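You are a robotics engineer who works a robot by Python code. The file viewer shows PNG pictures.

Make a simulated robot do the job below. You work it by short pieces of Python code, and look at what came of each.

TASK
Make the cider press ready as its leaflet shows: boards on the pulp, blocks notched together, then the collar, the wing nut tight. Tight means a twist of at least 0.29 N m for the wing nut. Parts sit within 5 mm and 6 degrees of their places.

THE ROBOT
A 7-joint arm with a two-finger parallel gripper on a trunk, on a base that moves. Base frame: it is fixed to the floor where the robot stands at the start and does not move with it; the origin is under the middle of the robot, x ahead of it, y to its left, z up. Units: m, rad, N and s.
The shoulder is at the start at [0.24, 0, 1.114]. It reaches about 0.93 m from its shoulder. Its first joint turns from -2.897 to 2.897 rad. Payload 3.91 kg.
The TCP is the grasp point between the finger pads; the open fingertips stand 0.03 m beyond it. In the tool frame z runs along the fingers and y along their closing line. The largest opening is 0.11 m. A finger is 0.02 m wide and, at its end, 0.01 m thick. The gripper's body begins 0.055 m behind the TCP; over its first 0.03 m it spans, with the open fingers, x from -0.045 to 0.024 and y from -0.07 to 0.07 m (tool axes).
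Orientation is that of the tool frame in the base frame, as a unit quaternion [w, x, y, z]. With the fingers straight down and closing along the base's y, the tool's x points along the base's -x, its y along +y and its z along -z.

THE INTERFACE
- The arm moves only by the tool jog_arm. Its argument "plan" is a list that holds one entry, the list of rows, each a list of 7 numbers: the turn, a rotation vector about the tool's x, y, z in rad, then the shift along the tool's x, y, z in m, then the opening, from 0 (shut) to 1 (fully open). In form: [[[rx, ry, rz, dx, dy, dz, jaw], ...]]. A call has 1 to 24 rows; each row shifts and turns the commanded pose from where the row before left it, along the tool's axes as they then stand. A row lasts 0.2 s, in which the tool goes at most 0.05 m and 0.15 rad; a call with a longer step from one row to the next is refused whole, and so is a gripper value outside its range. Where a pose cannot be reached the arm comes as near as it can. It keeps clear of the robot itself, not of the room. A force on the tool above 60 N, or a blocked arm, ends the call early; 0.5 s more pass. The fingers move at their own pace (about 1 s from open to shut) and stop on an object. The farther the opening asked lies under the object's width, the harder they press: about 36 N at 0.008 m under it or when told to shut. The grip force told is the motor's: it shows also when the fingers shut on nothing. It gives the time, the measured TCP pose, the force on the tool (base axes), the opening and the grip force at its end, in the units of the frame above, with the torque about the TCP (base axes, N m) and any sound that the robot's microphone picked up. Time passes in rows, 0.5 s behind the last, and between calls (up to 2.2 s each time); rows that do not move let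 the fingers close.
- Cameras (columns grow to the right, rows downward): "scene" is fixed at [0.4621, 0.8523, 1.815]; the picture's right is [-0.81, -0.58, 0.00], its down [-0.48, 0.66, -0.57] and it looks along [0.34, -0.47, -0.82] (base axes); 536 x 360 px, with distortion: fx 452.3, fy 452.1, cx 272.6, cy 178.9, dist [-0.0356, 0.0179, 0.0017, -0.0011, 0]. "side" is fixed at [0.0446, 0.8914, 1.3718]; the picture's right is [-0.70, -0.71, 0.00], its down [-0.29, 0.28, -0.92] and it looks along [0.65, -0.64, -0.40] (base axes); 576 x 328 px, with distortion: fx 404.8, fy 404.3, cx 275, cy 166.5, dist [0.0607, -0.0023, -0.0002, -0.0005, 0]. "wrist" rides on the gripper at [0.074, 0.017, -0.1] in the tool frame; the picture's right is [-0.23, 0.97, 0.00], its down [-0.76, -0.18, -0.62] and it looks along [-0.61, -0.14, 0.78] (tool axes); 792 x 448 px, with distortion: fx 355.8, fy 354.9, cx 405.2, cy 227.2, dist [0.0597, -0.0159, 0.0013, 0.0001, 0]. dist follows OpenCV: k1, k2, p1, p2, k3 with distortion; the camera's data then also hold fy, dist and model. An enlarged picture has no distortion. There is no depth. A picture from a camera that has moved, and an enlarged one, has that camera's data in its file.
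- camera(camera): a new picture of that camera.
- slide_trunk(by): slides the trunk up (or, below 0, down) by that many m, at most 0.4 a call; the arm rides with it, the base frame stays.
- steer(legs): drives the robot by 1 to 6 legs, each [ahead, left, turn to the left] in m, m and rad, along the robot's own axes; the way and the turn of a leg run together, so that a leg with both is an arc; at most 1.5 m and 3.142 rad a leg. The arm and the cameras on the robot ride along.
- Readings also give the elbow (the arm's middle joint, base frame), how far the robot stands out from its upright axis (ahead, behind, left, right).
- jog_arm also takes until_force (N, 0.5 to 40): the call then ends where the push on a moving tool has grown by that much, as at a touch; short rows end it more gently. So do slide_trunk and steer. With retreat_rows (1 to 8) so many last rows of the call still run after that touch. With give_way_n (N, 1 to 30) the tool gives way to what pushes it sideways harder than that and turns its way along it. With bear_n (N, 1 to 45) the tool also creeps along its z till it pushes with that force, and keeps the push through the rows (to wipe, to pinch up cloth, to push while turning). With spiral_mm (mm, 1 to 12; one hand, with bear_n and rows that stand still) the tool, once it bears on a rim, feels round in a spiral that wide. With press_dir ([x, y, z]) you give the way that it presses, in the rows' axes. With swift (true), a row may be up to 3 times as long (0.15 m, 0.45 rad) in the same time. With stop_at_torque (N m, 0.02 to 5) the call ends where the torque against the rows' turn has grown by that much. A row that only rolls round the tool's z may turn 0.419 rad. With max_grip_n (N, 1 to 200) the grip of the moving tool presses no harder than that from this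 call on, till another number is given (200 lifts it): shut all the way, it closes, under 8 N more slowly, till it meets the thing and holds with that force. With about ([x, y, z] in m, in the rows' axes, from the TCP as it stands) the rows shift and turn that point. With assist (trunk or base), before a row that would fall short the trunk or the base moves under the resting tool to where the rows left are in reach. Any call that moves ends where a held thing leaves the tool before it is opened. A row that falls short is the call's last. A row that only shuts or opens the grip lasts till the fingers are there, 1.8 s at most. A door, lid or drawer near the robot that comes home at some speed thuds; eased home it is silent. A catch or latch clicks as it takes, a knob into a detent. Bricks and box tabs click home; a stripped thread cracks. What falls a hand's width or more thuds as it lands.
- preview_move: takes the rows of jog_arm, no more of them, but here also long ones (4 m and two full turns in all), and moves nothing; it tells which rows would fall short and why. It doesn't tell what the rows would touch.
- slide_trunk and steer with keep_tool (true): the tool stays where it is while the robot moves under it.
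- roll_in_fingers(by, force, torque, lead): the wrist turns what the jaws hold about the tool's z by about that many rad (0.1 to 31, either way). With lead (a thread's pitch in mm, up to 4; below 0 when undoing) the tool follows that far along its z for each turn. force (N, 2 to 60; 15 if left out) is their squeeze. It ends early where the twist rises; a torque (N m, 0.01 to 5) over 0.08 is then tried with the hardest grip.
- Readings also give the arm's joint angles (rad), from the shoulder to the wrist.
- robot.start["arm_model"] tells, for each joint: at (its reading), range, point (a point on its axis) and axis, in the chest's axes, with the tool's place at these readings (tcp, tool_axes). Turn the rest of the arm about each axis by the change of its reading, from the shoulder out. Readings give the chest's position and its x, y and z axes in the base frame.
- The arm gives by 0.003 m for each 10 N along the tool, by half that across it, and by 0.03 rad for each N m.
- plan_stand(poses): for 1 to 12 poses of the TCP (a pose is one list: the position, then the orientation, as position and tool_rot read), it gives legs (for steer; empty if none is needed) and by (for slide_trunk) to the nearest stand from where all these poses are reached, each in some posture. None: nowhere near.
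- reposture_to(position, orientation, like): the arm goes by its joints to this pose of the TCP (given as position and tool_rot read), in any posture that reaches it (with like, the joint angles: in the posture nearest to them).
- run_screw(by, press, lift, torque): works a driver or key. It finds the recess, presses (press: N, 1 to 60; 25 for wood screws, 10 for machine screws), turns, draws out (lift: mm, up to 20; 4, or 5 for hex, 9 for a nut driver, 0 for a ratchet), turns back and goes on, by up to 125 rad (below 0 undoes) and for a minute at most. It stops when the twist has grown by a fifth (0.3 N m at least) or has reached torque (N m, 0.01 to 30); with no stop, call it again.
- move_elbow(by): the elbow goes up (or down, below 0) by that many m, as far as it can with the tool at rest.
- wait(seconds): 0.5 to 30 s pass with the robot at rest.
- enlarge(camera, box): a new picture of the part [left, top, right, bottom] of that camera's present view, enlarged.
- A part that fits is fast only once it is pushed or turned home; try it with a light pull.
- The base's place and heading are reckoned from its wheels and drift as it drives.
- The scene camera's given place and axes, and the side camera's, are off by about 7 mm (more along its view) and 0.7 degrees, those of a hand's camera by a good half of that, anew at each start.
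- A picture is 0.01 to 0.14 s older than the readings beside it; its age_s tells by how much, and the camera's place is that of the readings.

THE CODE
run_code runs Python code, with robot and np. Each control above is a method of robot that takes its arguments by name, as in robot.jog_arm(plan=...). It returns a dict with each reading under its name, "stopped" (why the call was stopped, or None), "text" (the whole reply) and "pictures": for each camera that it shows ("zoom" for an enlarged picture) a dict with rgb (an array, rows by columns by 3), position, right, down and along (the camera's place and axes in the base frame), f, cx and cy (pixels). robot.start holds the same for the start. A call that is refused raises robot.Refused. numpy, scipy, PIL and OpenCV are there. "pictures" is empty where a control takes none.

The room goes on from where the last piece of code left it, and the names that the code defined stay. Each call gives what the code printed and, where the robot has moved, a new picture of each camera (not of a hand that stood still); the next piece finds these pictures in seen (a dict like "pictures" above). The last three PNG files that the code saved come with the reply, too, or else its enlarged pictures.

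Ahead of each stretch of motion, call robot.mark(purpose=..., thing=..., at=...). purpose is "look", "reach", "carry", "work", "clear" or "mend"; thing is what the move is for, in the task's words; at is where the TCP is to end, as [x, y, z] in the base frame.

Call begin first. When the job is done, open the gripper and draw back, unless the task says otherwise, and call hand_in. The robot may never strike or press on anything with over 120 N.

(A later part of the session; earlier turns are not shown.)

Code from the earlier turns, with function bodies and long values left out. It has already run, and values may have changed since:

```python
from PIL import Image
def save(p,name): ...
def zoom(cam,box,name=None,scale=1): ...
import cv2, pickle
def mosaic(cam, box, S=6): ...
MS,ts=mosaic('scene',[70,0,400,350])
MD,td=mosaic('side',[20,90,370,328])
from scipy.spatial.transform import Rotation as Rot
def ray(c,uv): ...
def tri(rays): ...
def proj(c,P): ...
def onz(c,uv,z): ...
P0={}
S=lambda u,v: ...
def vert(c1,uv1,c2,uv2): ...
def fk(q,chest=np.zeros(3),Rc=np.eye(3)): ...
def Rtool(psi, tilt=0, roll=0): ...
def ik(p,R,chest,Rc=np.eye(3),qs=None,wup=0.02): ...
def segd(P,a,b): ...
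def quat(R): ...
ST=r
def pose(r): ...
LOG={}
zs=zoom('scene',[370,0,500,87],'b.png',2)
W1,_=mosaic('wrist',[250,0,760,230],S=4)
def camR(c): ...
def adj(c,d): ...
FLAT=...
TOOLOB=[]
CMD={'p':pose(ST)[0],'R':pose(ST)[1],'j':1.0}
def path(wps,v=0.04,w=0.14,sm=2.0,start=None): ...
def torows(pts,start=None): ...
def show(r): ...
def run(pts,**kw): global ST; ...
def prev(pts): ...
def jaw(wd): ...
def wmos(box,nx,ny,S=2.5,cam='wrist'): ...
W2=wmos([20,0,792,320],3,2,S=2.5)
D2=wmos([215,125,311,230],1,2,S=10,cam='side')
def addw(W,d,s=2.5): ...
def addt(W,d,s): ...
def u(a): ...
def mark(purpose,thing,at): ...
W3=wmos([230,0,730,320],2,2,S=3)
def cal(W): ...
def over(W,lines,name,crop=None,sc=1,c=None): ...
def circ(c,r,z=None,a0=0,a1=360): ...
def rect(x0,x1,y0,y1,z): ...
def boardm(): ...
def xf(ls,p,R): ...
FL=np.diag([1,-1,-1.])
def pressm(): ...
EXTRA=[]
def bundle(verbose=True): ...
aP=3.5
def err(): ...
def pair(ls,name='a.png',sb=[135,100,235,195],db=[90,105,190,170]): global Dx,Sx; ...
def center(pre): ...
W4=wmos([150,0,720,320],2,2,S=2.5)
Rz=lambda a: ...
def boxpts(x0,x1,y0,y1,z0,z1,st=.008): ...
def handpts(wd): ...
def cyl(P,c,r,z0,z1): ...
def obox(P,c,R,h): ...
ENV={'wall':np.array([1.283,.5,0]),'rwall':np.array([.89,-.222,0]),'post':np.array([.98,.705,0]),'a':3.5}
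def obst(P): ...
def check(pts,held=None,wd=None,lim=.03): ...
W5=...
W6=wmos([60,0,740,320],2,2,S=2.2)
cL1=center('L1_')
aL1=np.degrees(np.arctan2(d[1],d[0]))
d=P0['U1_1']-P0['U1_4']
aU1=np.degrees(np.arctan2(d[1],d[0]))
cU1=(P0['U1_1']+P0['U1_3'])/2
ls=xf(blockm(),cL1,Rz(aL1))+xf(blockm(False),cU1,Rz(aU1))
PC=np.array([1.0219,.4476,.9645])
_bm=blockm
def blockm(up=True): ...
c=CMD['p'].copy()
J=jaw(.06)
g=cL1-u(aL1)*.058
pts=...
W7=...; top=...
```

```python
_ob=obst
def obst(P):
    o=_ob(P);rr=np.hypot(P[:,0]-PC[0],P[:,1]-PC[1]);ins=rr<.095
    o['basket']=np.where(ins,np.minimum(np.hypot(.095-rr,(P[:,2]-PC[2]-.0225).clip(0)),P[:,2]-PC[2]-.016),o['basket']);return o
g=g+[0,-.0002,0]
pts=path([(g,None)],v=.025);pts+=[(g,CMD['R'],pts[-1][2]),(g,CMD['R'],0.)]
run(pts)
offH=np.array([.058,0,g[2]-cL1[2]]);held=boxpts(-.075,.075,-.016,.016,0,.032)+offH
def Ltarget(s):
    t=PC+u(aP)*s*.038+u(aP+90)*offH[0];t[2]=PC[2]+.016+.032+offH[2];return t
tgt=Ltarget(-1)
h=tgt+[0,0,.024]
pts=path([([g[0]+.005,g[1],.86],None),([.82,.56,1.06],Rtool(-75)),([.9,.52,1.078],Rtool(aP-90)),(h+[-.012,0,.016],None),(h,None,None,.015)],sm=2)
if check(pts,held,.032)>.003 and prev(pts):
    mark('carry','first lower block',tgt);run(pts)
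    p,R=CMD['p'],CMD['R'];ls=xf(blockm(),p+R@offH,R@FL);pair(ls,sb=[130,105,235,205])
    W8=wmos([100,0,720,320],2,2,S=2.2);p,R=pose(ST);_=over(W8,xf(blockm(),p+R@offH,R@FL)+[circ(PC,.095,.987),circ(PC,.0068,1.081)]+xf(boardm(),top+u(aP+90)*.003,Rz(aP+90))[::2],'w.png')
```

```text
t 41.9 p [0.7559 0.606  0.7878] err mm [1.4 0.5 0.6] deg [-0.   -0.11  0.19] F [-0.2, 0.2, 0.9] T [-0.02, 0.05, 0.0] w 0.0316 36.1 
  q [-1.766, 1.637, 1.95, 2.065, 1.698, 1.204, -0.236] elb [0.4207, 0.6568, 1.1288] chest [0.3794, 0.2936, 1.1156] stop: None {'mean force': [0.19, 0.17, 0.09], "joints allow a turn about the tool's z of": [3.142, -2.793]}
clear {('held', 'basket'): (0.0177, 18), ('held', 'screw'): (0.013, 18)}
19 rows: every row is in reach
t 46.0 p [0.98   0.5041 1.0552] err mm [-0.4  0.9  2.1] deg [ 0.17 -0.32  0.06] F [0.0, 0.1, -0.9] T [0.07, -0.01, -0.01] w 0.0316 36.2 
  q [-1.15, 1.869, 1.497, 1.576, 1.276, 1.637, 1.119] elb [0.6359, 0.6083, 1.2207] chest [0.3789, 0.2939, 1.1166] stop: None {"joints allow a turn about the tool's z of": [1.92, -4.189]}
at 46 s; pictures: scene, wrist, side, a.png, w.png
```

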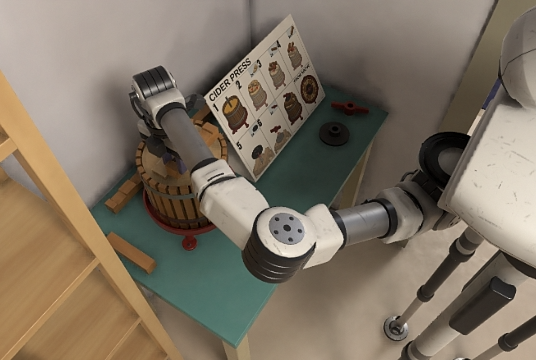

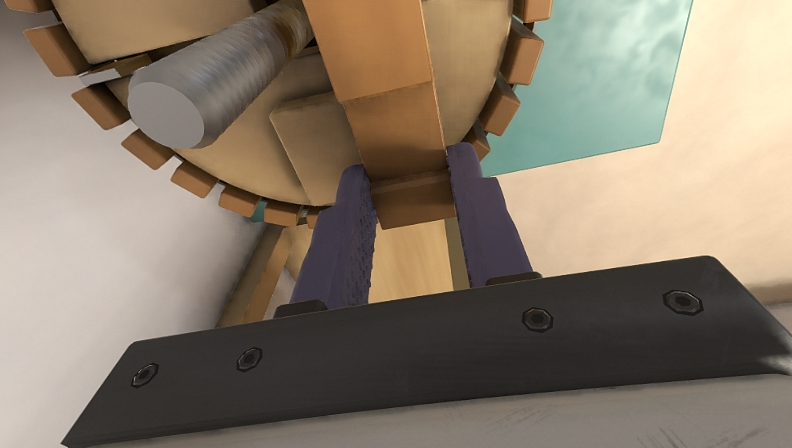

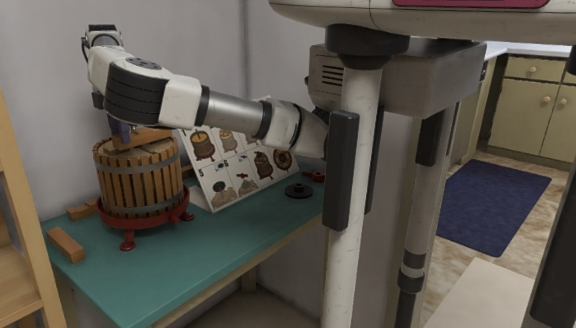

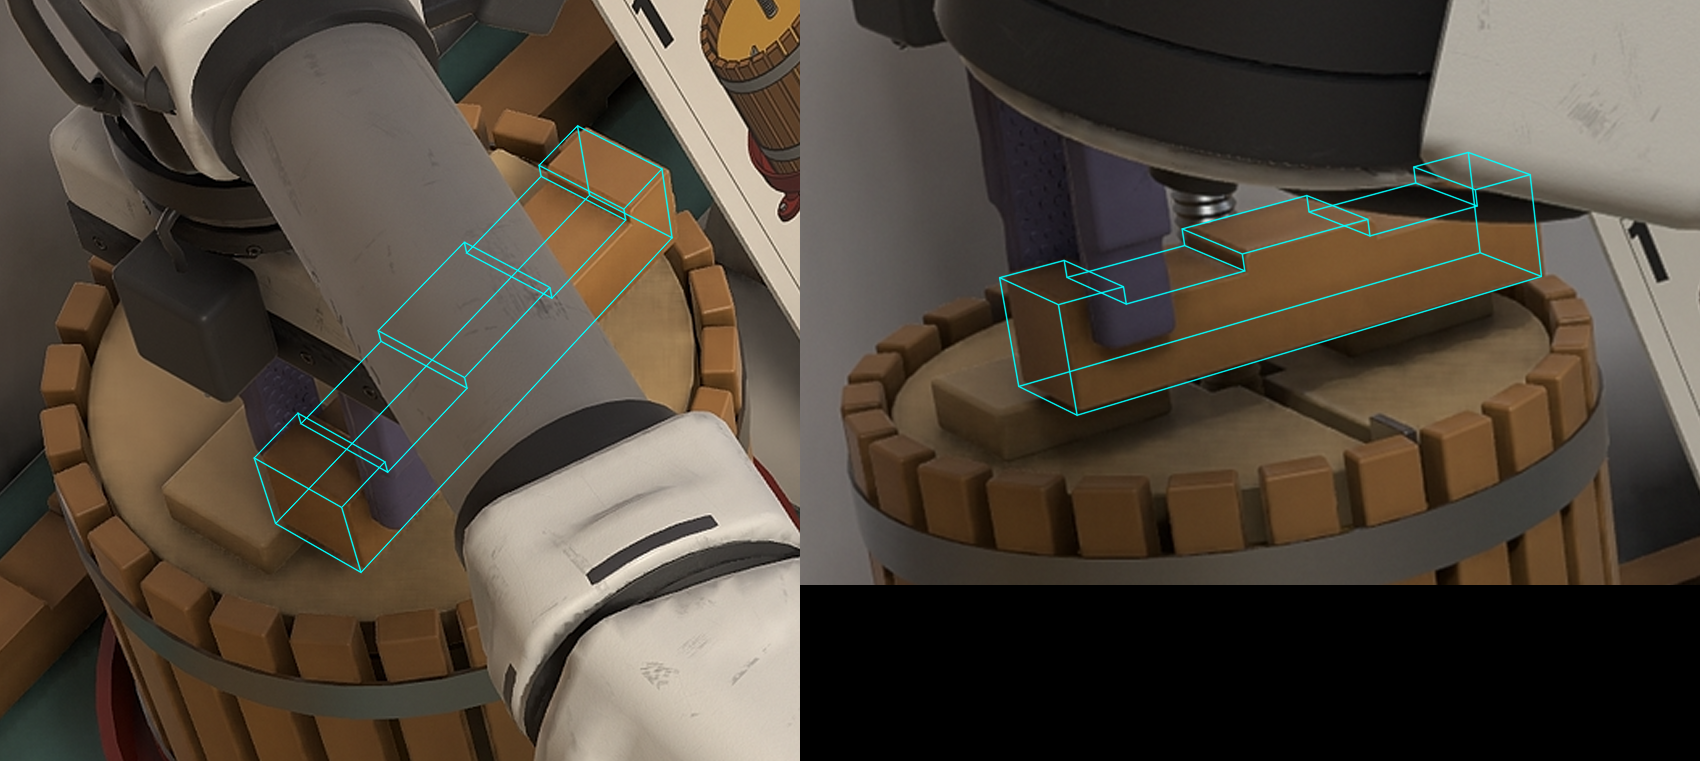

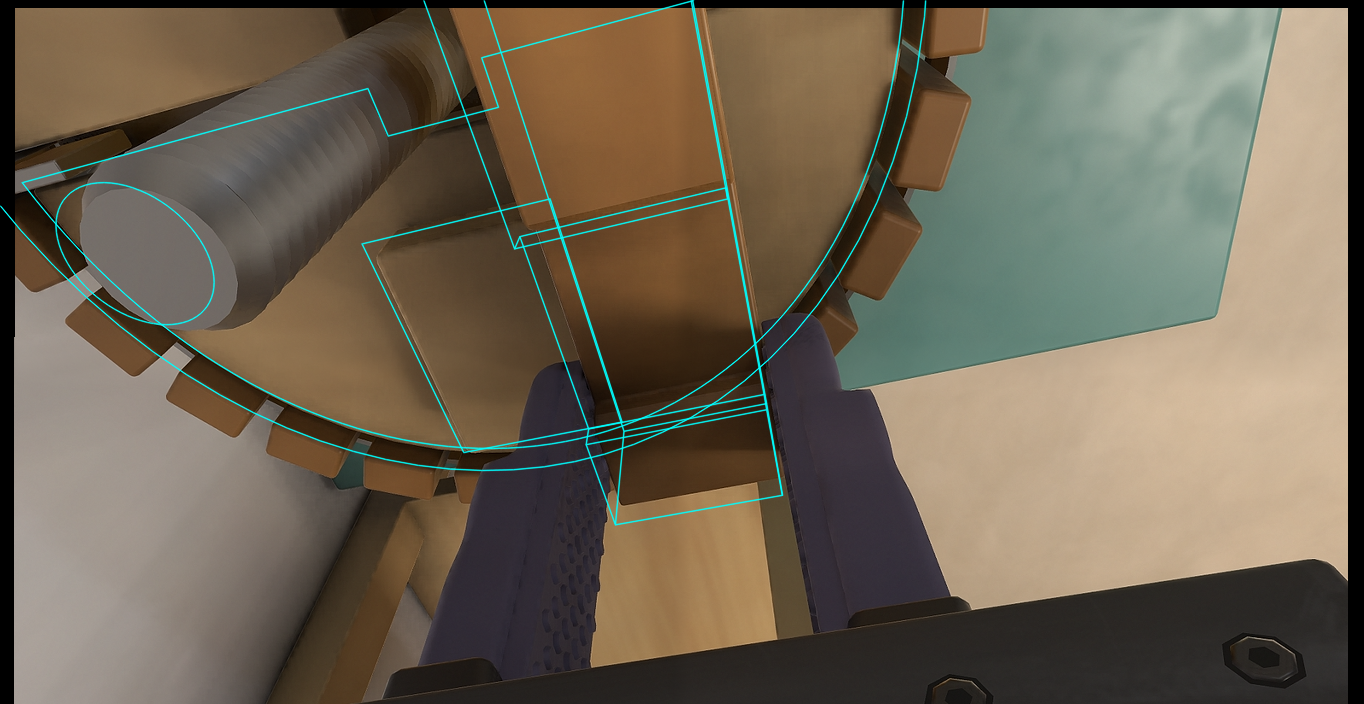

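```python
for W in (W2,W3,W4,W5,W6,W7,W8):
    p,R=pose(W['st']);print(R.T@(W['position']-p),Rot.from_matrix(R.T@camR(W)).as_rotvec())
```

```text
[ 0.0751  0.0186 -0.0996] [-0.4773 -0.6026  1.725 ]
[ 0.0738  0.0161 -0.101 ] [-0.475  -0.6018  1.7234]
[ 0.0743  0.0172 -0.0997] [-0.4793 -0.6024  1.7213]
[ 0.0729  0.0165 -0.1008] [-0.4798 -0.6004  1.7247]
[ 0.0747  0.018  -0.0994] [-0.4785 -0.6032  1.7241]
[ 0.0739  0.0183 -0.0993] [-0.4783 -0.6037  1.7214]
[ 0.0748  0.019  -0.0983] [-0.4797 -0.6033  1.7233]
at 46 s; pictures: none, as the robot has not moved
```

```python
CWp=np.array([.074,.0173,-.1]);CWR=Rot.from_rotvec([-.4783,-.6025,1.7233]).as_matrix()
def setw(W,p,R):
    W['position']=p+R@CWp;W['right'],W['down'],W['along']=(R@CWR).T;W['tp']=(p,R)
def fixw(W,cmd=None):
    p1,R1=pose(W['st']);R2=camR(W)@CWR.T;p2=W['position']-R2@CWp;ps=[p1,p2];Rs=[R1,R2]
    if cmd is not None:ps+=[cmd[0]]*2;Rs+=[cmd[1]]*2
    setw(W,np.mean(ps,0),Rot.from_matrix(np.array(Rs)).mean().as_matrix())
W1['st']=LOG['w1'][1]
for W in (W1,W2,W3,W4,W5,W6,W7):fixw(W)
fixw(W8,(CMD['p'],CMD['R']));D2['tp']=W2['tp'];p3,R3=W3['tp']
TOOLOB.clear()
def addt(W,d,s):
    p,R=W['tp'];hw=W['st']['grip_width']/2
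    for (sx,sy),uv in d.items():TOOLOB.append((W['cam'],W,p+R@np.array([sx*.01,sy*hw,.03]),np.array(uv,float),s))
addt(W1,{(1,1):(1193,486),(-1,1):(1189,668),(1,-1):(110,715),(-1,-1):(182,858)},7.)
addt(W2,{(1,1):(1162,344),(1,-1):(777,427),(-1,-1):(815,518)},5.)
addt(D2,{(-1,-1):(322,565),(-1,1):(468,494),(1,1):(425,477)},4.)
addw(W4,{'A_c2':(193,154),'A_n1':(661,30),'A_n2':(547,62),'A_k2':(540,216),'A_k3':(724,171),'A_k4':(757,391),'A_k1':(602,424)})
addw(W7,{'L1_4':(608,373),'L1_3':(470,402)});addw(W8,{'screw':(159,259)},4)
p8,R8=W8['tp'];S8,D8=Sx,Dx
addw(W8,{'HL_a':(622,505),'HL_b':(528,226),'HL_c':(730,179)});addw(S8,{'HL_a':(256,458)});addw(D8,{'HL_a':(1001-800,278),'HL_b':(1184-800,229),'HL_c':(1243-800,253)})
EXTRA.append(lambda P:[(R8.T@(P('HL_a')-p8))[1]/.0004+.0155/.0004,(R8.T@((P('HL_b')+P('HL_c'))/2-p8))[1]/.0004]);FLAT.append(['HL_a','HL_b','HL_c'])
bundle();print(P0['screw'],P0['finfar'],P0['finnear'],[R8.T@(P0[n]-p8) for n in('HL_a','HL_b','HL_c','screw')])
_=over(W8,xf(blockm(),p8+R8@offH,R8@FL)+[circ(PC,.095,.987),circ(PC,.0068,1.081)]+xf(boardm(),top+u(aP+90)*.003,Rz(aP+90))[::2],'w.png')
```

```text
{'scene': array([-0.0025, -0.001 , -0.0059, -0.0019, -0.0003, -0.0052]), 'side': array([ 0.0005, -0.0004, -0.0041, -0.0057, -0.0056, -0.0006]), 'wrist': array([-0.0017, -0.0005,  0.0014, -0.0014, -0.0036, -0.0005])} [[-0.      0.0001 -0.0001  0.0001  0.0007 -0.0006]
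 [-0.0001  0.0001 -0.0001 -0.0003 -0.0012  0.0009]
 [-0.0001 -0.0006  0.0001  0.0011 -0.0008 -0.0004]
 [ 0.0001  0.0004  0.0001 -0.0009  0.0001  0.0006]
 [-0.     -0.0001 -0.0001  0.0004 -0.     -0.0003]
 [ 0.0005 -0.0001 -0.      0.0003  0.001   0.0001]
 [-0.0001  0.0001 -0.0001 -0.0007 -0.0001  0.0001]]
rms 0.40219701454232243
[1.0209 0.448  1.0816] [1.0998 0.4523 0.9871] [0.9429 0.4429 0.9872] [array([-0.0161, -0.0157,  0.0175]), array([ 0.039 , -0.0152,  0.0174]), array([0.0389, 0.0153, 0.0172]), array([ 0.0578, -0.0377, -0.0278])]
at 46 s; pictures: w.png
```

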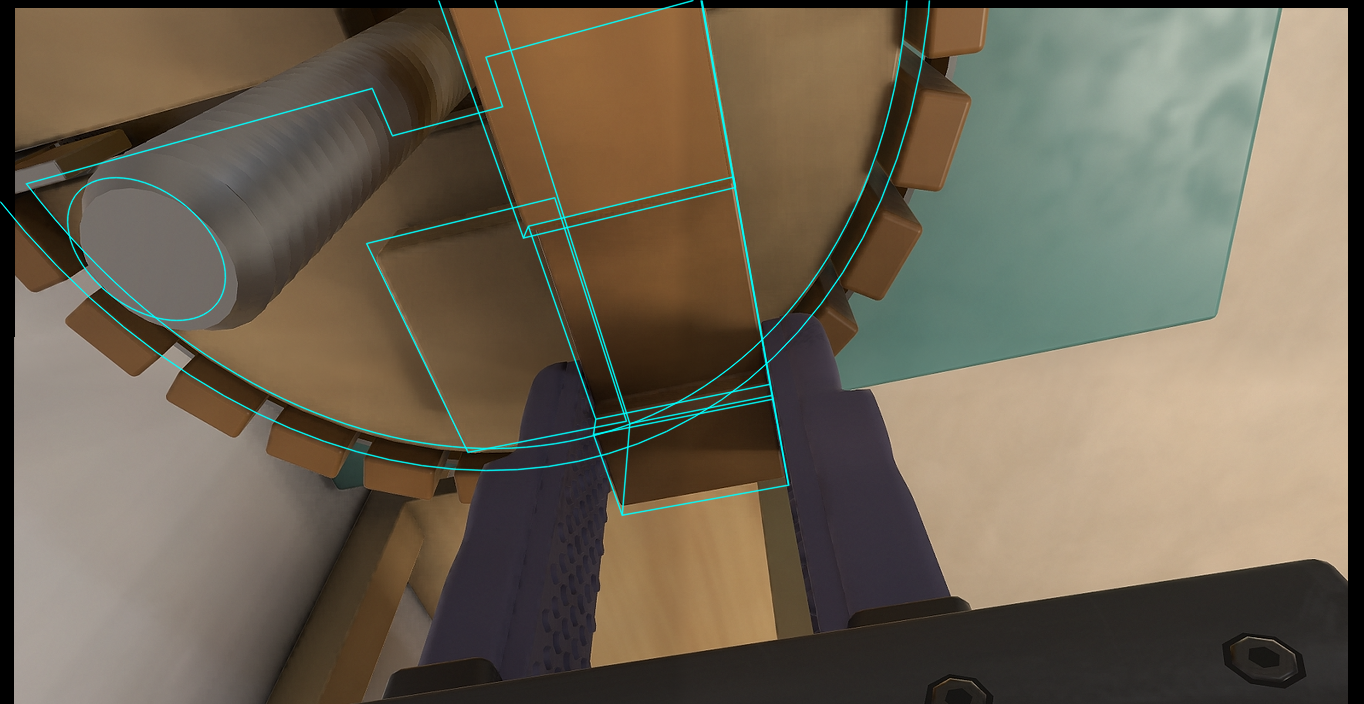

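```python
PC=np.array([1.0213,.4478,.9645]);aP=3.45
def lower(dxy,zend,R=None,f=5,v=.005):
    c=CMD['p']+np.r_[dxy,-.002];c2=c.copy();c2[2]=zend;Rk=CMD['R'] if R is None else R
    r=run(path([(c,Rk,None,.003),(c2,None)],v=v,sm=1),until_force=f)
    if r['stopped']:CMD['R']=Rk;CMD['p']=np.r_[c2[:2],pose(r)[0][2]-.0005]
lower([-.0003,.0007],tgt[2]-.005,Rtool(3.7-90));print(tgt)
p,R=CMD['p'],CMD['R'];pair(xf(blockm(),PC-u(aP)*.038+[0,0,.048],Rz(aP+90)),sb=[130,105,235,205])
```

```text
t 48.1 p [0.9796 0.5055 1.032 ] err mm [-0.5  1.6  7.9] deg [ 0.01 -0.32 -0.14] F [0.0, -0.3, 0.3] T [0.01, 0.02, 0.01] w 0.0316 36.3 
  q [-1.154, 1.84, 1.524, 1.597, 1.302, 1.604, 1.112] elb [0.636, 0.6104, 1.2146] chest [0.3788, 0.2939, 1.1166] stop: stopped in row 8: the force on the tool changed by as much as was asked; the commanded pose now lies on the row's line, as far along as the tool got {"joints allow a turn about the tool's z of": [1.92, -4.189], 'stopped in row 8': "the force on the tool changed by as much as was asked; the commanded pose now lies on the row's line, as far along as the tool got"}
[0.9804 0.5032 1.0291]
at 48 s; pictures: scene, wrist, side, a.png
```

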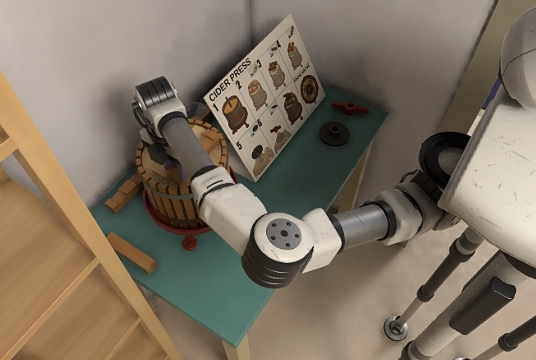

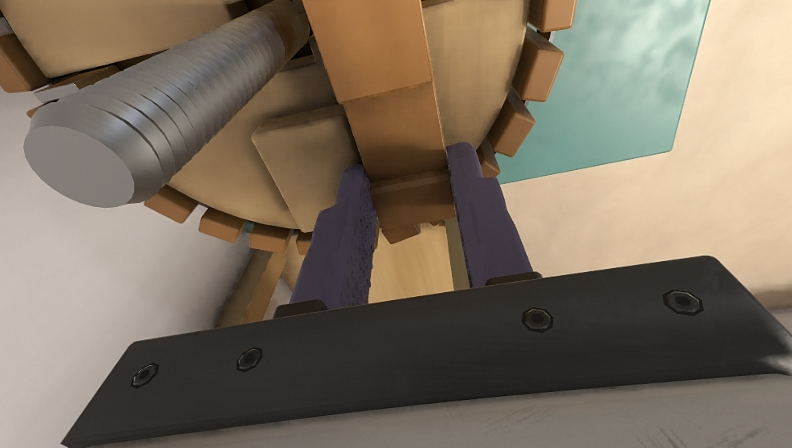

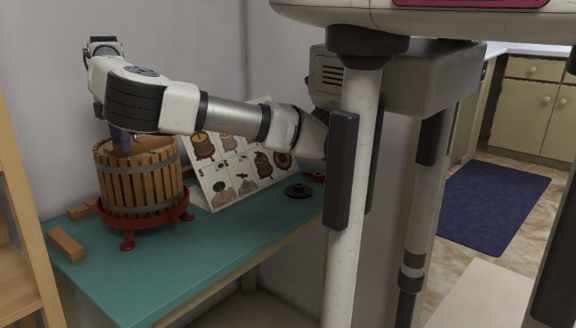

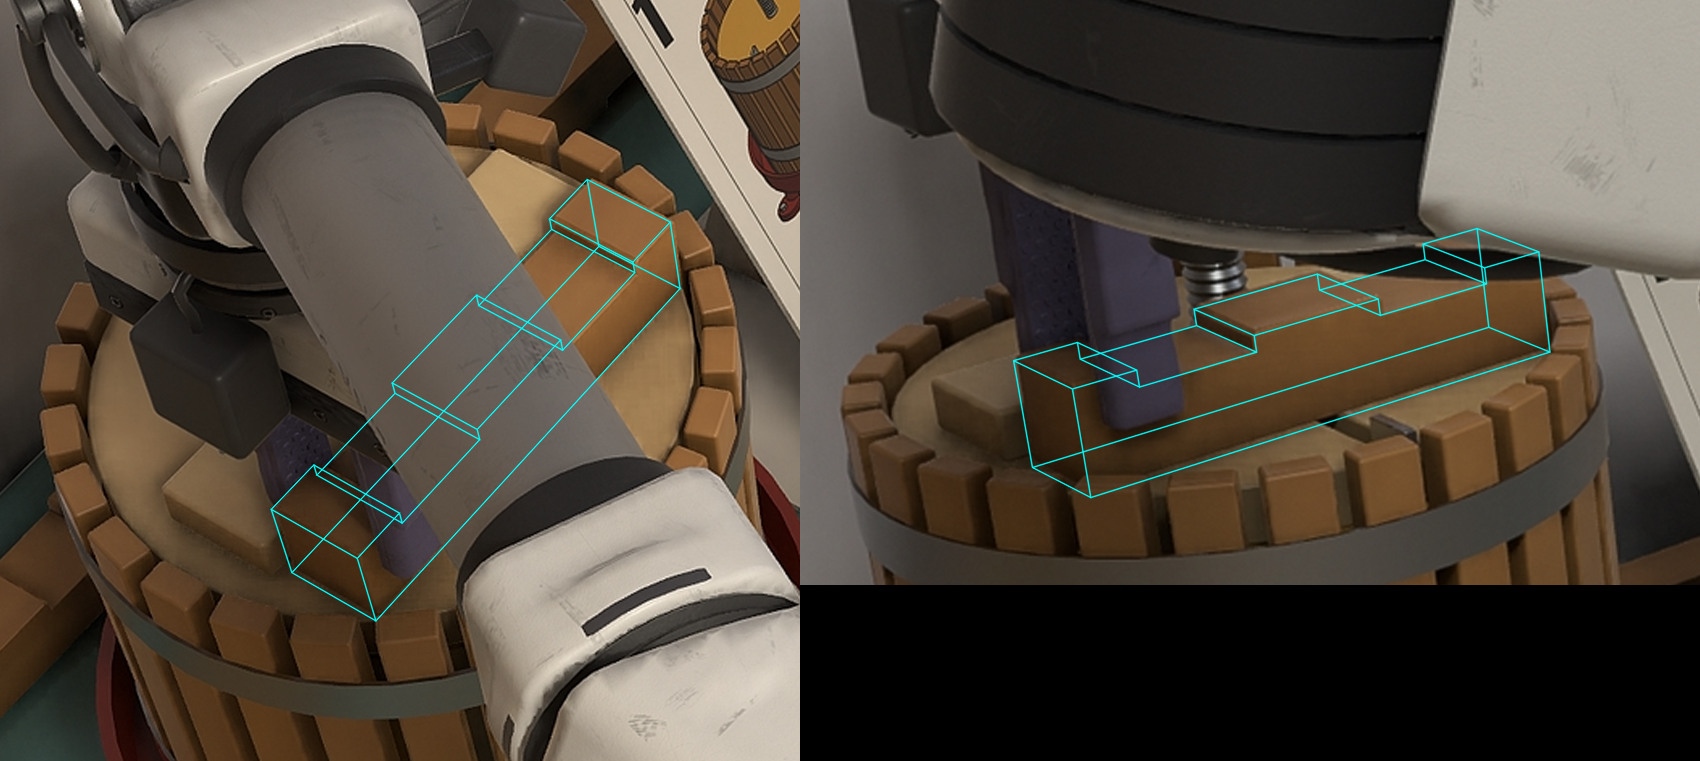

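```python
cs,cd=cal(MS),cal(MD)
Rr=Rz(aP)
loc=lambda P:(np.array(P)-[PC[0],PC[1],0])@Rr
for n,uv,z in [('tableback',S(108,1075),.739),('tableback2',S(340,852),.739),('tableback3',S(680,515),.739),('tablecorner',S(850,1762),.739),('tableleft',S(320,1405),.739),('tableright',S(1285,432),.739),('tc',S(1627,580),.739),
 ('wallfloor',S(420,1512),0),('rwall',S(1335,1055),0),('rwall2',S(1620,1205),0),('door',S(1705,1268),0),('leg',S(1397,1186),0),
 ('U2 back',S(622,610),.7706),('U2 back',S(706,536),.7706),('U2 front',S(725,570),.7706),('U2 front',S(675,617),.7706),('L2 far',S(352,878),.7706)]:
    print(n,loc(onz(cs,uv,z)))
for n,uv,z in [('wallfloor',(965,1412),0),('wallfloor',(1305,1175),0),('rwall',(1400,1152),0),('rwall',(1770,1380),0),('U2 back',(945,464),.7706),('U2 back',(1005,444),.7706),('U2 front',(947,488),.7706),('U2 front',(1013,463),.7706),('U2 notch',(956,530),.739)]:
    print(n,loc(onz(cd,uv,z)))
print('corner',loc(np.r_[vert(cs,S(921,60),cd,(1335,30)),0]))
print({n:loc(P0[n]) for n in P0 if n[:2] in('L2','U1','lf')})
W9=wmos([190,200,490,335],1,1,S=5);fixw(W9,(CMD['p'],CMD['R']));save(W9,'w.png')
S9=wmos([0,50,190,360],1,2,S=3.5,cam='scene');D9=wmos([0,60,130,328],1,2,S=4,cam='side')
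im=np.zeros((1085,665+520,3),np.uint8);im[:,:665]=S9['rgb'];im[:1072,665:]=D9['rgb'];Image.fromarray(im).save('a.png')
```

```text
tableback [0.2448 0.1679 0.739 ]
tableback2 [ 0.2422 -0.0152  0.739 ]
tableback3 [ 0.2434 -0.3424  0.739 ]
tablecorner [-0.3107  0.2473  0.739 ]
tableleft [0.0137 0.2487 0.739 ]
tableright [-0.0535 -0.6265  0.739 ]
tc [-0.3053 -0.626   0.739 ]
wallfloor [0.2539 0.1427 0.    ]
rwall [-0.17   -0.6515 -0.    ]
rwall2 [-0.4592 -0.6505  0.    ]
door [-0.5479 -0.6337  0.    ]
leg [-0.2824 -0.56   -0.    ]
U2 back [ 0.2007 -0.2353  0.7706]
U2 back [ 0.1955 -0.3137  0.7706]
U2 front [ 0.1676 -0.2967  0.7706]
U2 front [ 0.1696 -0.2484  0.7706]
L2 far [0.2012 0.0082 0.7706]
wallfloor [ 0.2522 -0.2284  0.    ]
wallfloor [ 0.2533 -0.5749  0.    ]
rwall [ 0.2144 -0.6485  0.    ]
rwall [-0.1707 -0.6512  0.    ]
U2 back [ 0.2023 -0.2638  0.7706]
U2 back [ 0.1996 -0.3066  0.7706]
U2 front [ 0.1727 -0.2437  0.7706]
U2 front [ 0.1728 -0.2922  0.7706]
U2 notch [ 0.1777 -0.2502  0.739 ]
corner [ 0.2555 -0.6526  0.    ]
{'U1_1': array([0.1255, 0.1911, 0.7701]), 'U1_4': array([-0.0242,  0.1915,  0.7702]), 'U1_3': array([-0.0241,  0.2223,  0.7701]), 'U1_3b': array([-0.0238,  0.2221,  0.7392]), 'U1_4b': array([-0.0235,  0.1916,  0.7392]), 'L2_1': array([0.2028, 0.1375, 0.7701]), 'L2_2': array([0.1707, 0.1375, 0.77  ]), 'L2_2b': array([0.1731, 0.1365, 0.7391]), 'L2_3': array([0.203 , 0.1191, 0.7701]), 'lf1': array([ 0.0526, -0.5781,  1.004 ]), 'lf2': array([ 0.0541, -0.1597,  1.0041]), 'lf3': array([-0.0958, -0.5776,  0.7444]), 'lf4': array([-0.0955, -0.1591,  0.7444])}
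at 48 s; pictures: w.png, a.png
```

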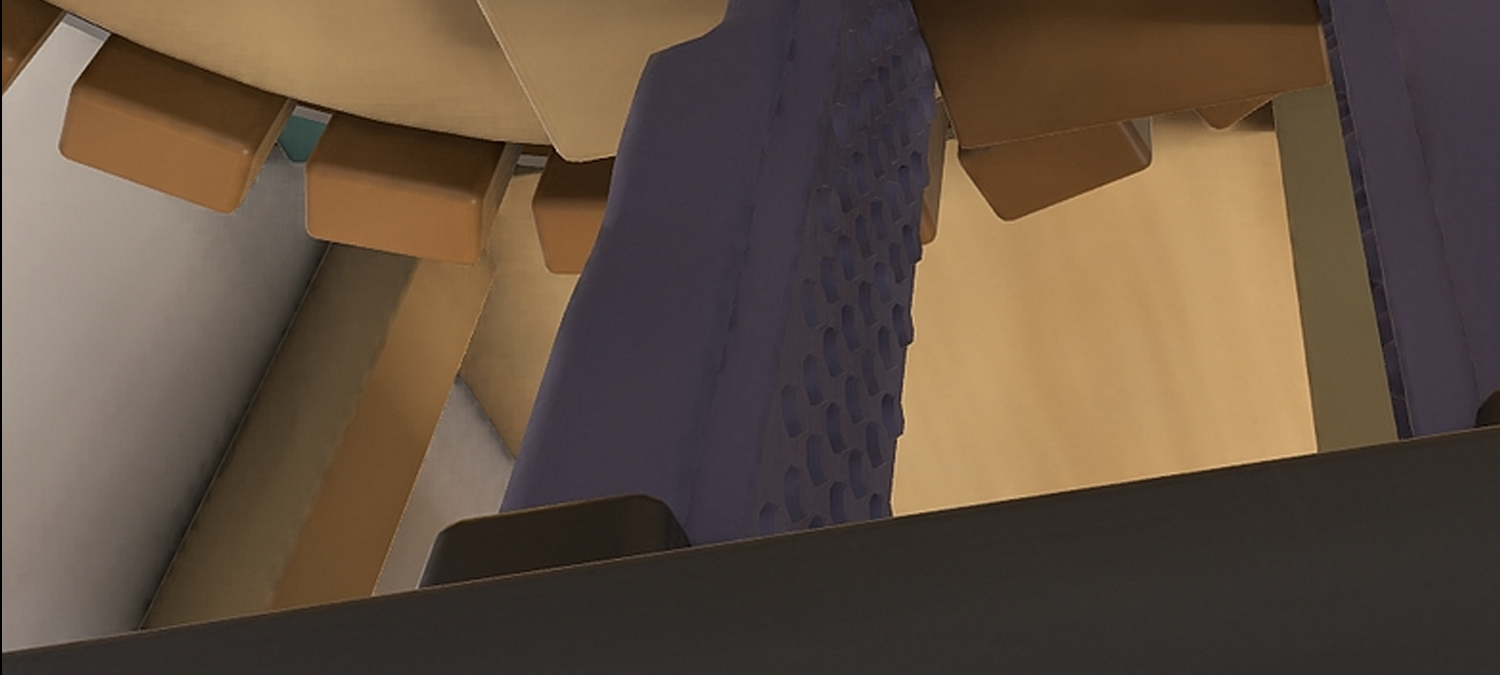

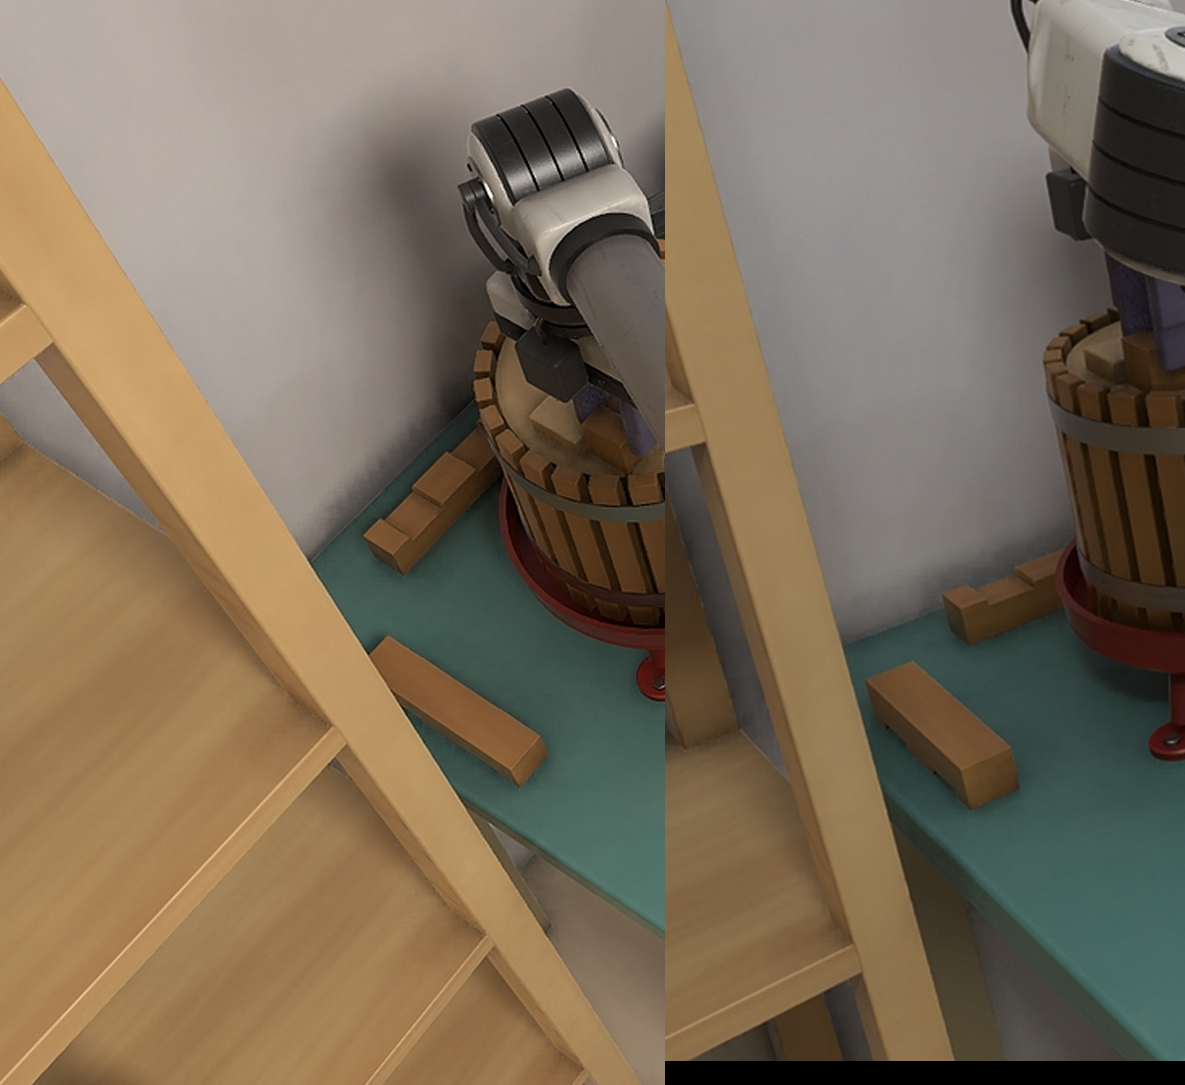

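```python
a,e=tri([ray(cal(S9),(25,305)),ray(cal(D9),(27,404))]);b,e2=tri([ray(cal(S9),(333,726)),ray(cal(D9),(188,945))]);print(loc(a),e,loc(b),e2)
def onX(c,uv,X):
    o,d=ray(c,uv);o=loc(o);d=d@Rr;return o+d*(X-o[0])/d[0]
def onY(c,uv,Y):
    o,d=ray(c,uv);o=loc(o);d=d@Rr;return o+d*(Y-o[1])/d[1]
X=loc(a)[0];print(onX(cal(S9),(0,78),X),onX(cal(S9),(312,565),X),onX(cal(D9),(178,642),X),onX(cal(D9),(2,5),X))
print('wrist',onX(cal(W9),(145,625),.248),onY(cal(W9),(1318,450),.265),onY(cal(W9),(1273,100),.265))
ct=dict(W2);setw(ct,np.zeros(3),np.eye(3));ct=cal(ct)
for uv in[(1700,637),(1300,692),(600,800)]:print('rail',onz(ct,uv,-.055))
w=seen['wrist'];K=np.array([[w['f'],0,w['cx']],[0,w['fy'],w['cy']],[0,0,1]])
def und(w,uv):
    n=cv2.undistortPoints(np.array([[uv]],float),np.array([[w['f'],0,w['cx']],[0,w['fy'],w['cy']],[0,0,1]]),np.array(w['dist']))[0,0];return n
for uv in[(131,343),(714,256)]:
    n=und(w,uv);print('rail',onz(ct,(n[0]*ct['f']+ct['cx'],n[1]*ct['f']+ct['cy']),-.055))
def boxl(x0,x1,y0,y1,z0,z1):return [rect(x0,x1,y0,y1,z0),rect(x0,x1,y0,y1,z1)]+[np.array([[x,y,z0],[x,y,z1]]) for x in(x0,x1) for y in(y0,y1)]
HL=boxl(-.024,.024,-.06,.06,-.095,-.055)+boxl(-.045,-.024,-.018,.018,-.105,-.063)+[circ([0,0,0],.035,-.125)]
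a=over(D2,xf(HL,*W2['tp']),None,[100,0,700,450],1.6)
zs['cam']='scene';b=over(zs,xf(HL+boxl(.058,.102,-.003,.04,-.135,-.087),*W1['tp']),None,[100,0,536,357],2)
im=np.zeros((720,a.shape[1]+b.shape[1],3),np.uint8);im[:a.shape[0],:a.shape[1]]=a;im[:b.shape[0],a.shape[1]:]=b;Image.fromarray(im).save('a.png')
```

```text
[0.5373 0.1662 0.8449] [np.float64(0.01916485884080098), np.float64(0.019164858840800807)] [0.311  0.2221 0.4371] [np.float64(0.01125391965334457), np.float64(0.011253919653344812)]
[0.5373 0.0658 1.0212] [0.5373 0.066  0.3244] [0.5373 0.1242 0.5858] [0.5373 0.1258 1.1613]
wrist [0.248  0.2851 0.8704] [-0.0378  0.265   0.8873] [-0.038   0.265   0.7703]
rail [ 0.0232  0.0539 -0.055 ]
rail [ 0.0237  0.028  -0.055 ]
rail [ 0.0236 -0.0261 -0.055 ]
rail [ 0.0233 -0.054  -0.055 ]
rail [ 0.023   0.0545 -0.055 ]
at 48 s; pictures: a.png
```

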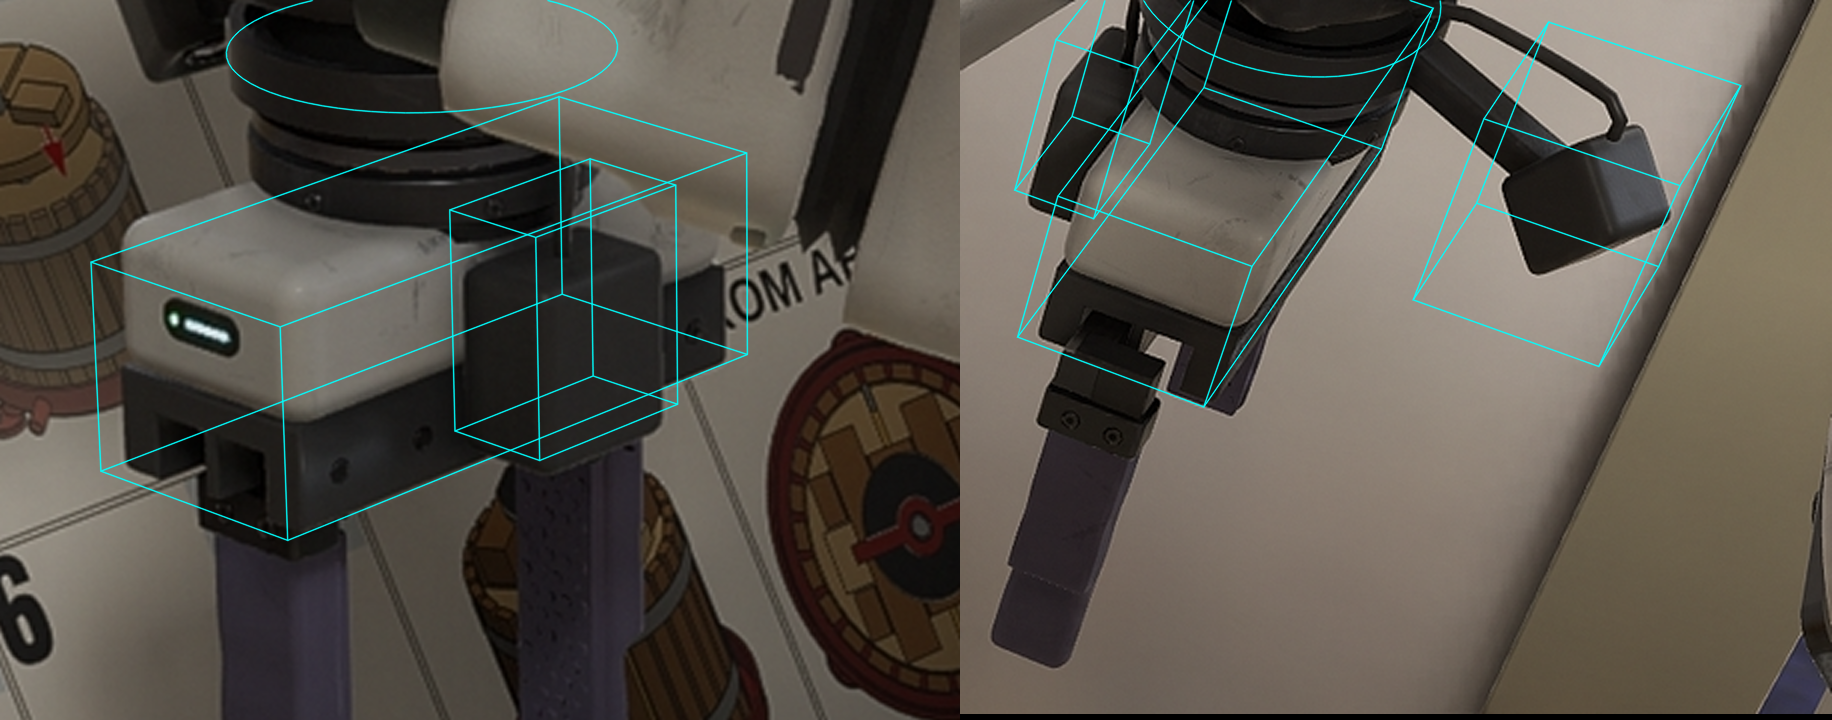

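```python
a,e=tri([ray(cal(S9),(333,726)),ray(cal(D9),(27,404))]);print(loc(a),e);a,e=tri([ray(cal(S9),(486,934)),ray(cal(D9),(188,945))]);print(loc(a),e)
def L(X,Y,z):return np.array([PC[0],PC[1],0])+Rz(aP)@np.array([X,Y,z])
def loc(P):return (np.array(P)-[PC[0],PC[1],0])@Rz(aP)
def setenv():ENV.update(wall=L(.253,0,0),rwall=L(0,-.65,0),post=L(-.097,.283,0),a=aP)
setenv()
def handpts(wd):
    h=wd/2
    return {'fing':np.concatenate([np.r_[boxpts(-.01,.01,s*h,s*(h+.01),.003,.03,.005),boxpts(-.011,.011,s*h,s*(h+.015),-.055,.003,.005)] for s in(1,-1)]),
     'body':np.r_[boxpts(-.024,.024,-.056,.056,-.095,-.055),boxpts(-.045,-.024,-.018,.018,-.1,-.058),np.concatenate([circ([0,0,0],.038,z)[::3] for z in np.arange(-.15,-.09,.02)]),np.concatenate([circ([0,0,0],.053,z)[::3] for z in np.arange(-.24,-.15,.02)])],
     'cam':np.r_[boxpts(.058,.102,-.003,.04,-.13,-.087),boxpts(.03,.06,0,.025,-.135,-.105)]}
def armclear(q,ch,Rc):
    pts=fk(q,ch,Rc)[2];d=pts[4]-pts[5];d/=np.linalg.norm(d)
    s=np.arange(0,.36,.01);P=np.r_[pts[5]+s[:,None]*d,[pts[3]],np.linspace(pts[3],pts[1],10)];r=np.r_[np.where(s<.08,.047,np.where(s<.2,.03,.055)),.075,[.055]*10]
    return {n:round(float((v-r).min()),3) for n,v in obst(P).items() if (v-r).min()<.07},loc(pts[3]).round(2)
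TG={'L2':(L(.186,.12,.788),Rtool(aP-90)),'L2hi':(L(.186,.12,1.07),Rtool(aP-90)),'U1':(L(.01,.207,.786),Rtool(aP)),'U1hi':(L(.01,.19,1.08),Rtool(aP)),'U2':(L(.186,-.26,.786),Rtool(aP-93)),'collar':(np.r_[P0['collar'][:2],.78],Rtool(-90)),'collarhi':(np.r_[P0['collar'][:2],1.1],Rtool(-90))}
for X,Y in((-.67,-.116),(-.67,-.16),(-.65,-.14)):
    ch=L(X+.142,Y,1.163);print(X,Y)
    for n,(p,R) in TG.items():
        q,e=ik(p,R,ch,Rz(aP),qs=[-.5,1.8,2.3,1.2,.8,1,0]);print(' ',n,q.round(2),round(e,3),*armclear(q,ch,Rz(aP)))
```

```text
[-0.0699  0.315   1.0601] [np.float64(0.0004926666641186932), np.float64(0.0004926666641188032)]
[-0.0668  0.3143  0.7179] [np.float64(0.0001701314208337563), np.float64(0.00017013142083365947)]
-0.67 -0.116
  L2 [-0.62  1.69  2.55  0.9   0.74  0.97  1.63] 0.0 {'screw': 0.051, 'basket': 0.031, 'wall': 0.02} [-0.12  0.08  1.18]
  L2hi [-0.68  2.14  2.46  0.99  0.58  1.32  1.67] 0.0 {'wall': 0.02} [-0.17  0.07  1.34]
  U1 [-1.05  1.9   2.55  1.52  0.97  0.7  -0.  ] 0.0 {'basket': 0.05, 'post': 0.024} [-0.24  0.18  1.25]
  U1hi [-1.41  2.14  1.82  1.62  0.99  1.33 -0.06] 0.0 {'post': 0.042} [-0.35  0.18  1.35]
  U2 [-0.07  1.75  2.55  1.08  0.79  0.89  1.  ] 0.0 {'leaf': 0.044, 'wall': 0.02} [-0.07 -0.11  1.2 ]
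  collar [ 0.41  2.02  2.55  2.03  1.46  0.53 -0.51] 0.0 {} [-0.13 -0.27  1.29]
  collarhi [-0.18  2.14  1.49  2.08  1.03  1.37 -0.23] 0.0 {} [-0.13 -0.1   1.36]
-0.67 -0.16
  L2 [-0.64  1.63  2.55  0.75  0.71  1.03  1.75] 0.0 {'screw': 0.027, 'basket': 0.024, 'wall': 0.02} [-0.13  0.04  1.16]
  L2hi [-0.67  2.1   2.55  0.86  0.52  1.36  1.79] 0.0 {'wall': 0.02} [-0.16  0.03  1.32]
  U1 [-1.08  1.86  2.55  1.4   0.91  0.75  0.14] 0.0 {'basket': 0.05, 'post': 0.029} [-0.25  0.14  1.24]
  U1hi [-1.4   2.14  1.9   1.51  0.96  1.34  0.06] 0.0 {'post': 0.046} [-0.34  0.14  1.35]
  U2 [-0.16  1.77  2.55  1.13  0.81  0.86  1.05] 0.0 {'leaf': 0.044, 'wall': 0.02} [-0.07 -0.12  1.21]
  collar [ 0.32  2.03  2.55  2.14  1.62  0.53 -0.6 ] 0.0 {} [-0.12 -0.28  1.3 ]
  collarhi [-0.33  2.14  1.42  2.19  1.02  1.36 -0.21] 0.0 {} [-0.13 -0.1   1.36]
-0.65 -0.14
  L2 [-0.69  1.71  2.55  0.97  0.76  0.94  1.65] 0.0 {'screw': 0.051, 'basket': 0.033, 'wall': 0.02} [-0.12  0.07  1.19]
  L2hi [-0.78  2.14  2.36  1.05  0.66  1.32  1.67] 0.0 {'wall': 0.02} [-0.17  0.06  1.34]
  U1 [-1.11  1.91  2.55  1.52  0.97  0.7   0.05] 0.0 {'basket': 0.05, 'post': 0.029} [-0.24  0.16  1.25]
  U1hi [-1.47  2.14  1.82  1.62  0.99  1.33 -0.01] 0.0 {'post': 0.046} [-0.34  0.16  1.35]
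  U2 [-0.14  1.8   2.55  1.22  0.84  0.83  0.96] 0.0 {'leaf': 0.048, 'wall': 0.02} [-0.05 -0.11  1.22]
  collar [ 0.4   2.03  2.55  2.13  1.6   0.53 -0.66] 0.0 {} [-0.11 -0.29  1.3 ]
  collarhi [-0.25  2.14  1.43  2.17  1.02  1.36 -0.28] 0.0 {} [-0.11 -0.1   1.36]
at 48 s; pictures: none, as the robot has not moved
```

```python
def setenv():ENV.update(wall=L(.253,0,0),rwall=L(0,-.65,0),post=L(-.078,.277,0),a=aP)
setenv()
c=CMD['p'].copy();J=jaw(.05)
mark('clear','first lower block',c+[0,0,.05])
run([(c,CMD['R'],J)]);print(ST['trunk travel left (down, up)'])
up=ST['trunk travel left (down, up)'][1]-.002
ST=robot.slide_trunk(by=up);CMD['p']=CMD['p']+[0,0,up];show(ST)
if pose(ST)[0][2]>1.07:
    mark('reach','second lower block',L(.186,.12,.788))
    ST=robot.steer(legs=[[.125,0,0]]);CMD['p']=CMD['p']+u(3.2)*.125;show(ST);print(ST['text'])
```

```text
t 48.9 p [0.9796 0.5055 1.032 ] err mm [-0.5  1.6  0.5] deg [ 0.01 -0.32 -0.14] F [0.0, 0.3, 0.1] T [0.0, -0.01, -0.01] w 0.0496 0.0 
  q [-1.155, 1.84, 1.524, 1.597, 1.302, 1.604, 1.112] elb [0.636, 0.6104, 1.2146] chest [0.3789, 0.2939, 1.1166] stop: None {'mean force': [0.15, -0.03, -0.04], "joints allow a turn about the tool's z of": [1.92, -4.189]}
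[-0.631, 0.052]
t 50.1 p [0.9804 0.5035 1.0798] err mm [ 0.3 -0.4 -1.7] deg [ 0.09 -0.24 -0.14] F [-0.1, 0.0, -0.4] T [-0.02, 0.01, 0.0] w 0.0496 0.1 
  q [-1.154, 1.841, 1.525, 1.597, 1.302, 1.604, 1.112] elb [0.6344, 0.6121, 1.2608] chest [0.3802, 0.2933, 1.1656] stop: None {}
t 51.9 p [1.1052 0.5102 1.0801] err mm [ 0.3 -0.6 -1.4] deg [ 0.01 -0.32 -0.21] F [0.4, -0.1, -0.7] T [0.02, -0.03, 0.02] w 0.0496 0.1 
  q [-1.154, 1.841, 1.525, 1.597, 1.3, 1.604, 1.112] elb [0.7587, 0.6192, 1.2651] chest [0.5046, 0.2999, 1.1655] stop: None {}
time_s: 51.9
position: [1.1052, 0.5102, 1.0801]
tool_rot: [-0.002, 0.728, -0.685, 0.002]
contact_force: [0.4, -0.1, -0.7]
ft_torque: [0.02, -0.03, 0.02]
grip_width: 0.0496
finger_force: 0.1
joint angles: [-1.154, 1.841, 1.525, 1.597, 1.3, 1.604, 1.112]
elbow: [0.7587, 0.6192, 1.2651]
trunk travel left (down, up): [-0.68, 0.002]
robot x, y, heading: [0.3642, 0.2927, 0.054]
stands out: [0.807, 0.34, 0.374, 0.34]
chest position: [0.5046, 0.2999, 1.1655]
chest axes: [[0.9984, 0.0572, 0.0004], [-0.0572, 0.9984, 0.0], [-0.0004, -0.0001, 1.0]]
at 52 s; pictures: scene, wrist, side
```

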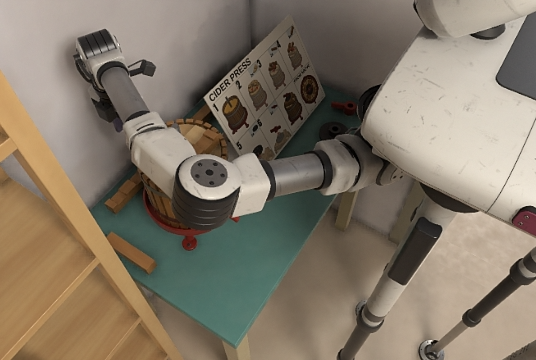

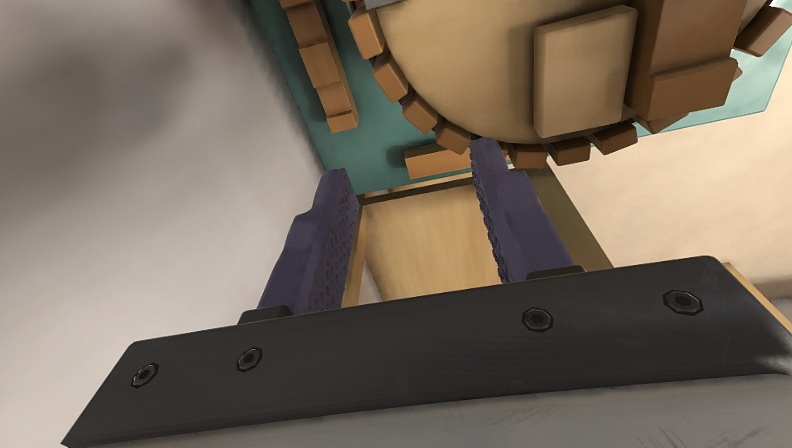

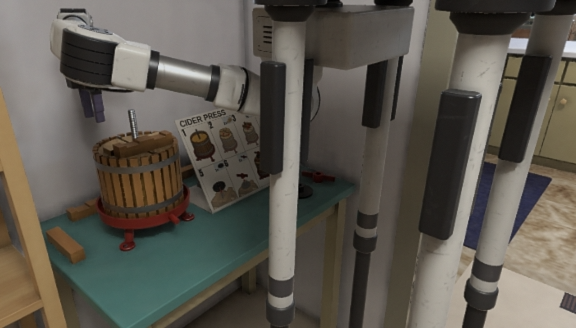

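```python
CMD['p']=CMD['p']+[0,0,-.0012]
def wshot(box=[100,0,720,320],nx=2,ny=2,S=2.2):
    W=wmos(box,nx,ny,S=S);setw(W,CMD['p'].copy(),CMD['R'].copy());return W
W10=wshot([230,0,760,215],3,2,3)
cL2=L(.187,.0625,.7706);cU1=L(.0507,.207,.7706)
scn=lambda:xf(blockm(),cL2,Rz(aP+90))+xf(blockm(False),cU1,Rz(aP))+xf(blockm(),L(-.038,0,PC[2]+.048),Rz(aP+90))+xf(boardm(),L(0,.003,PC[2]+.016),Rz(aP+90))[::2]
_=over(W10,scn(),'w.png')
def fingl(wd):return boxl(-.01,.01,wd/2,wd/2+.01,.003,.03)+boxl(-.01,.01,-wd/2,-wd/2-.01,.003,.03)
D10=wmos([75,85,175,165],1,2,S=12,cam='side');D10['tp']=W10['tp'];_=over(D10,xf(fingl(.0496),CMD['p'],CMD['R'])+xf(blockm(),L(-.038,0,PC[2]+.048),Rz(aP+90)),'a.png')
```

```text
at 52 s; pictures: w.png, a.png
```

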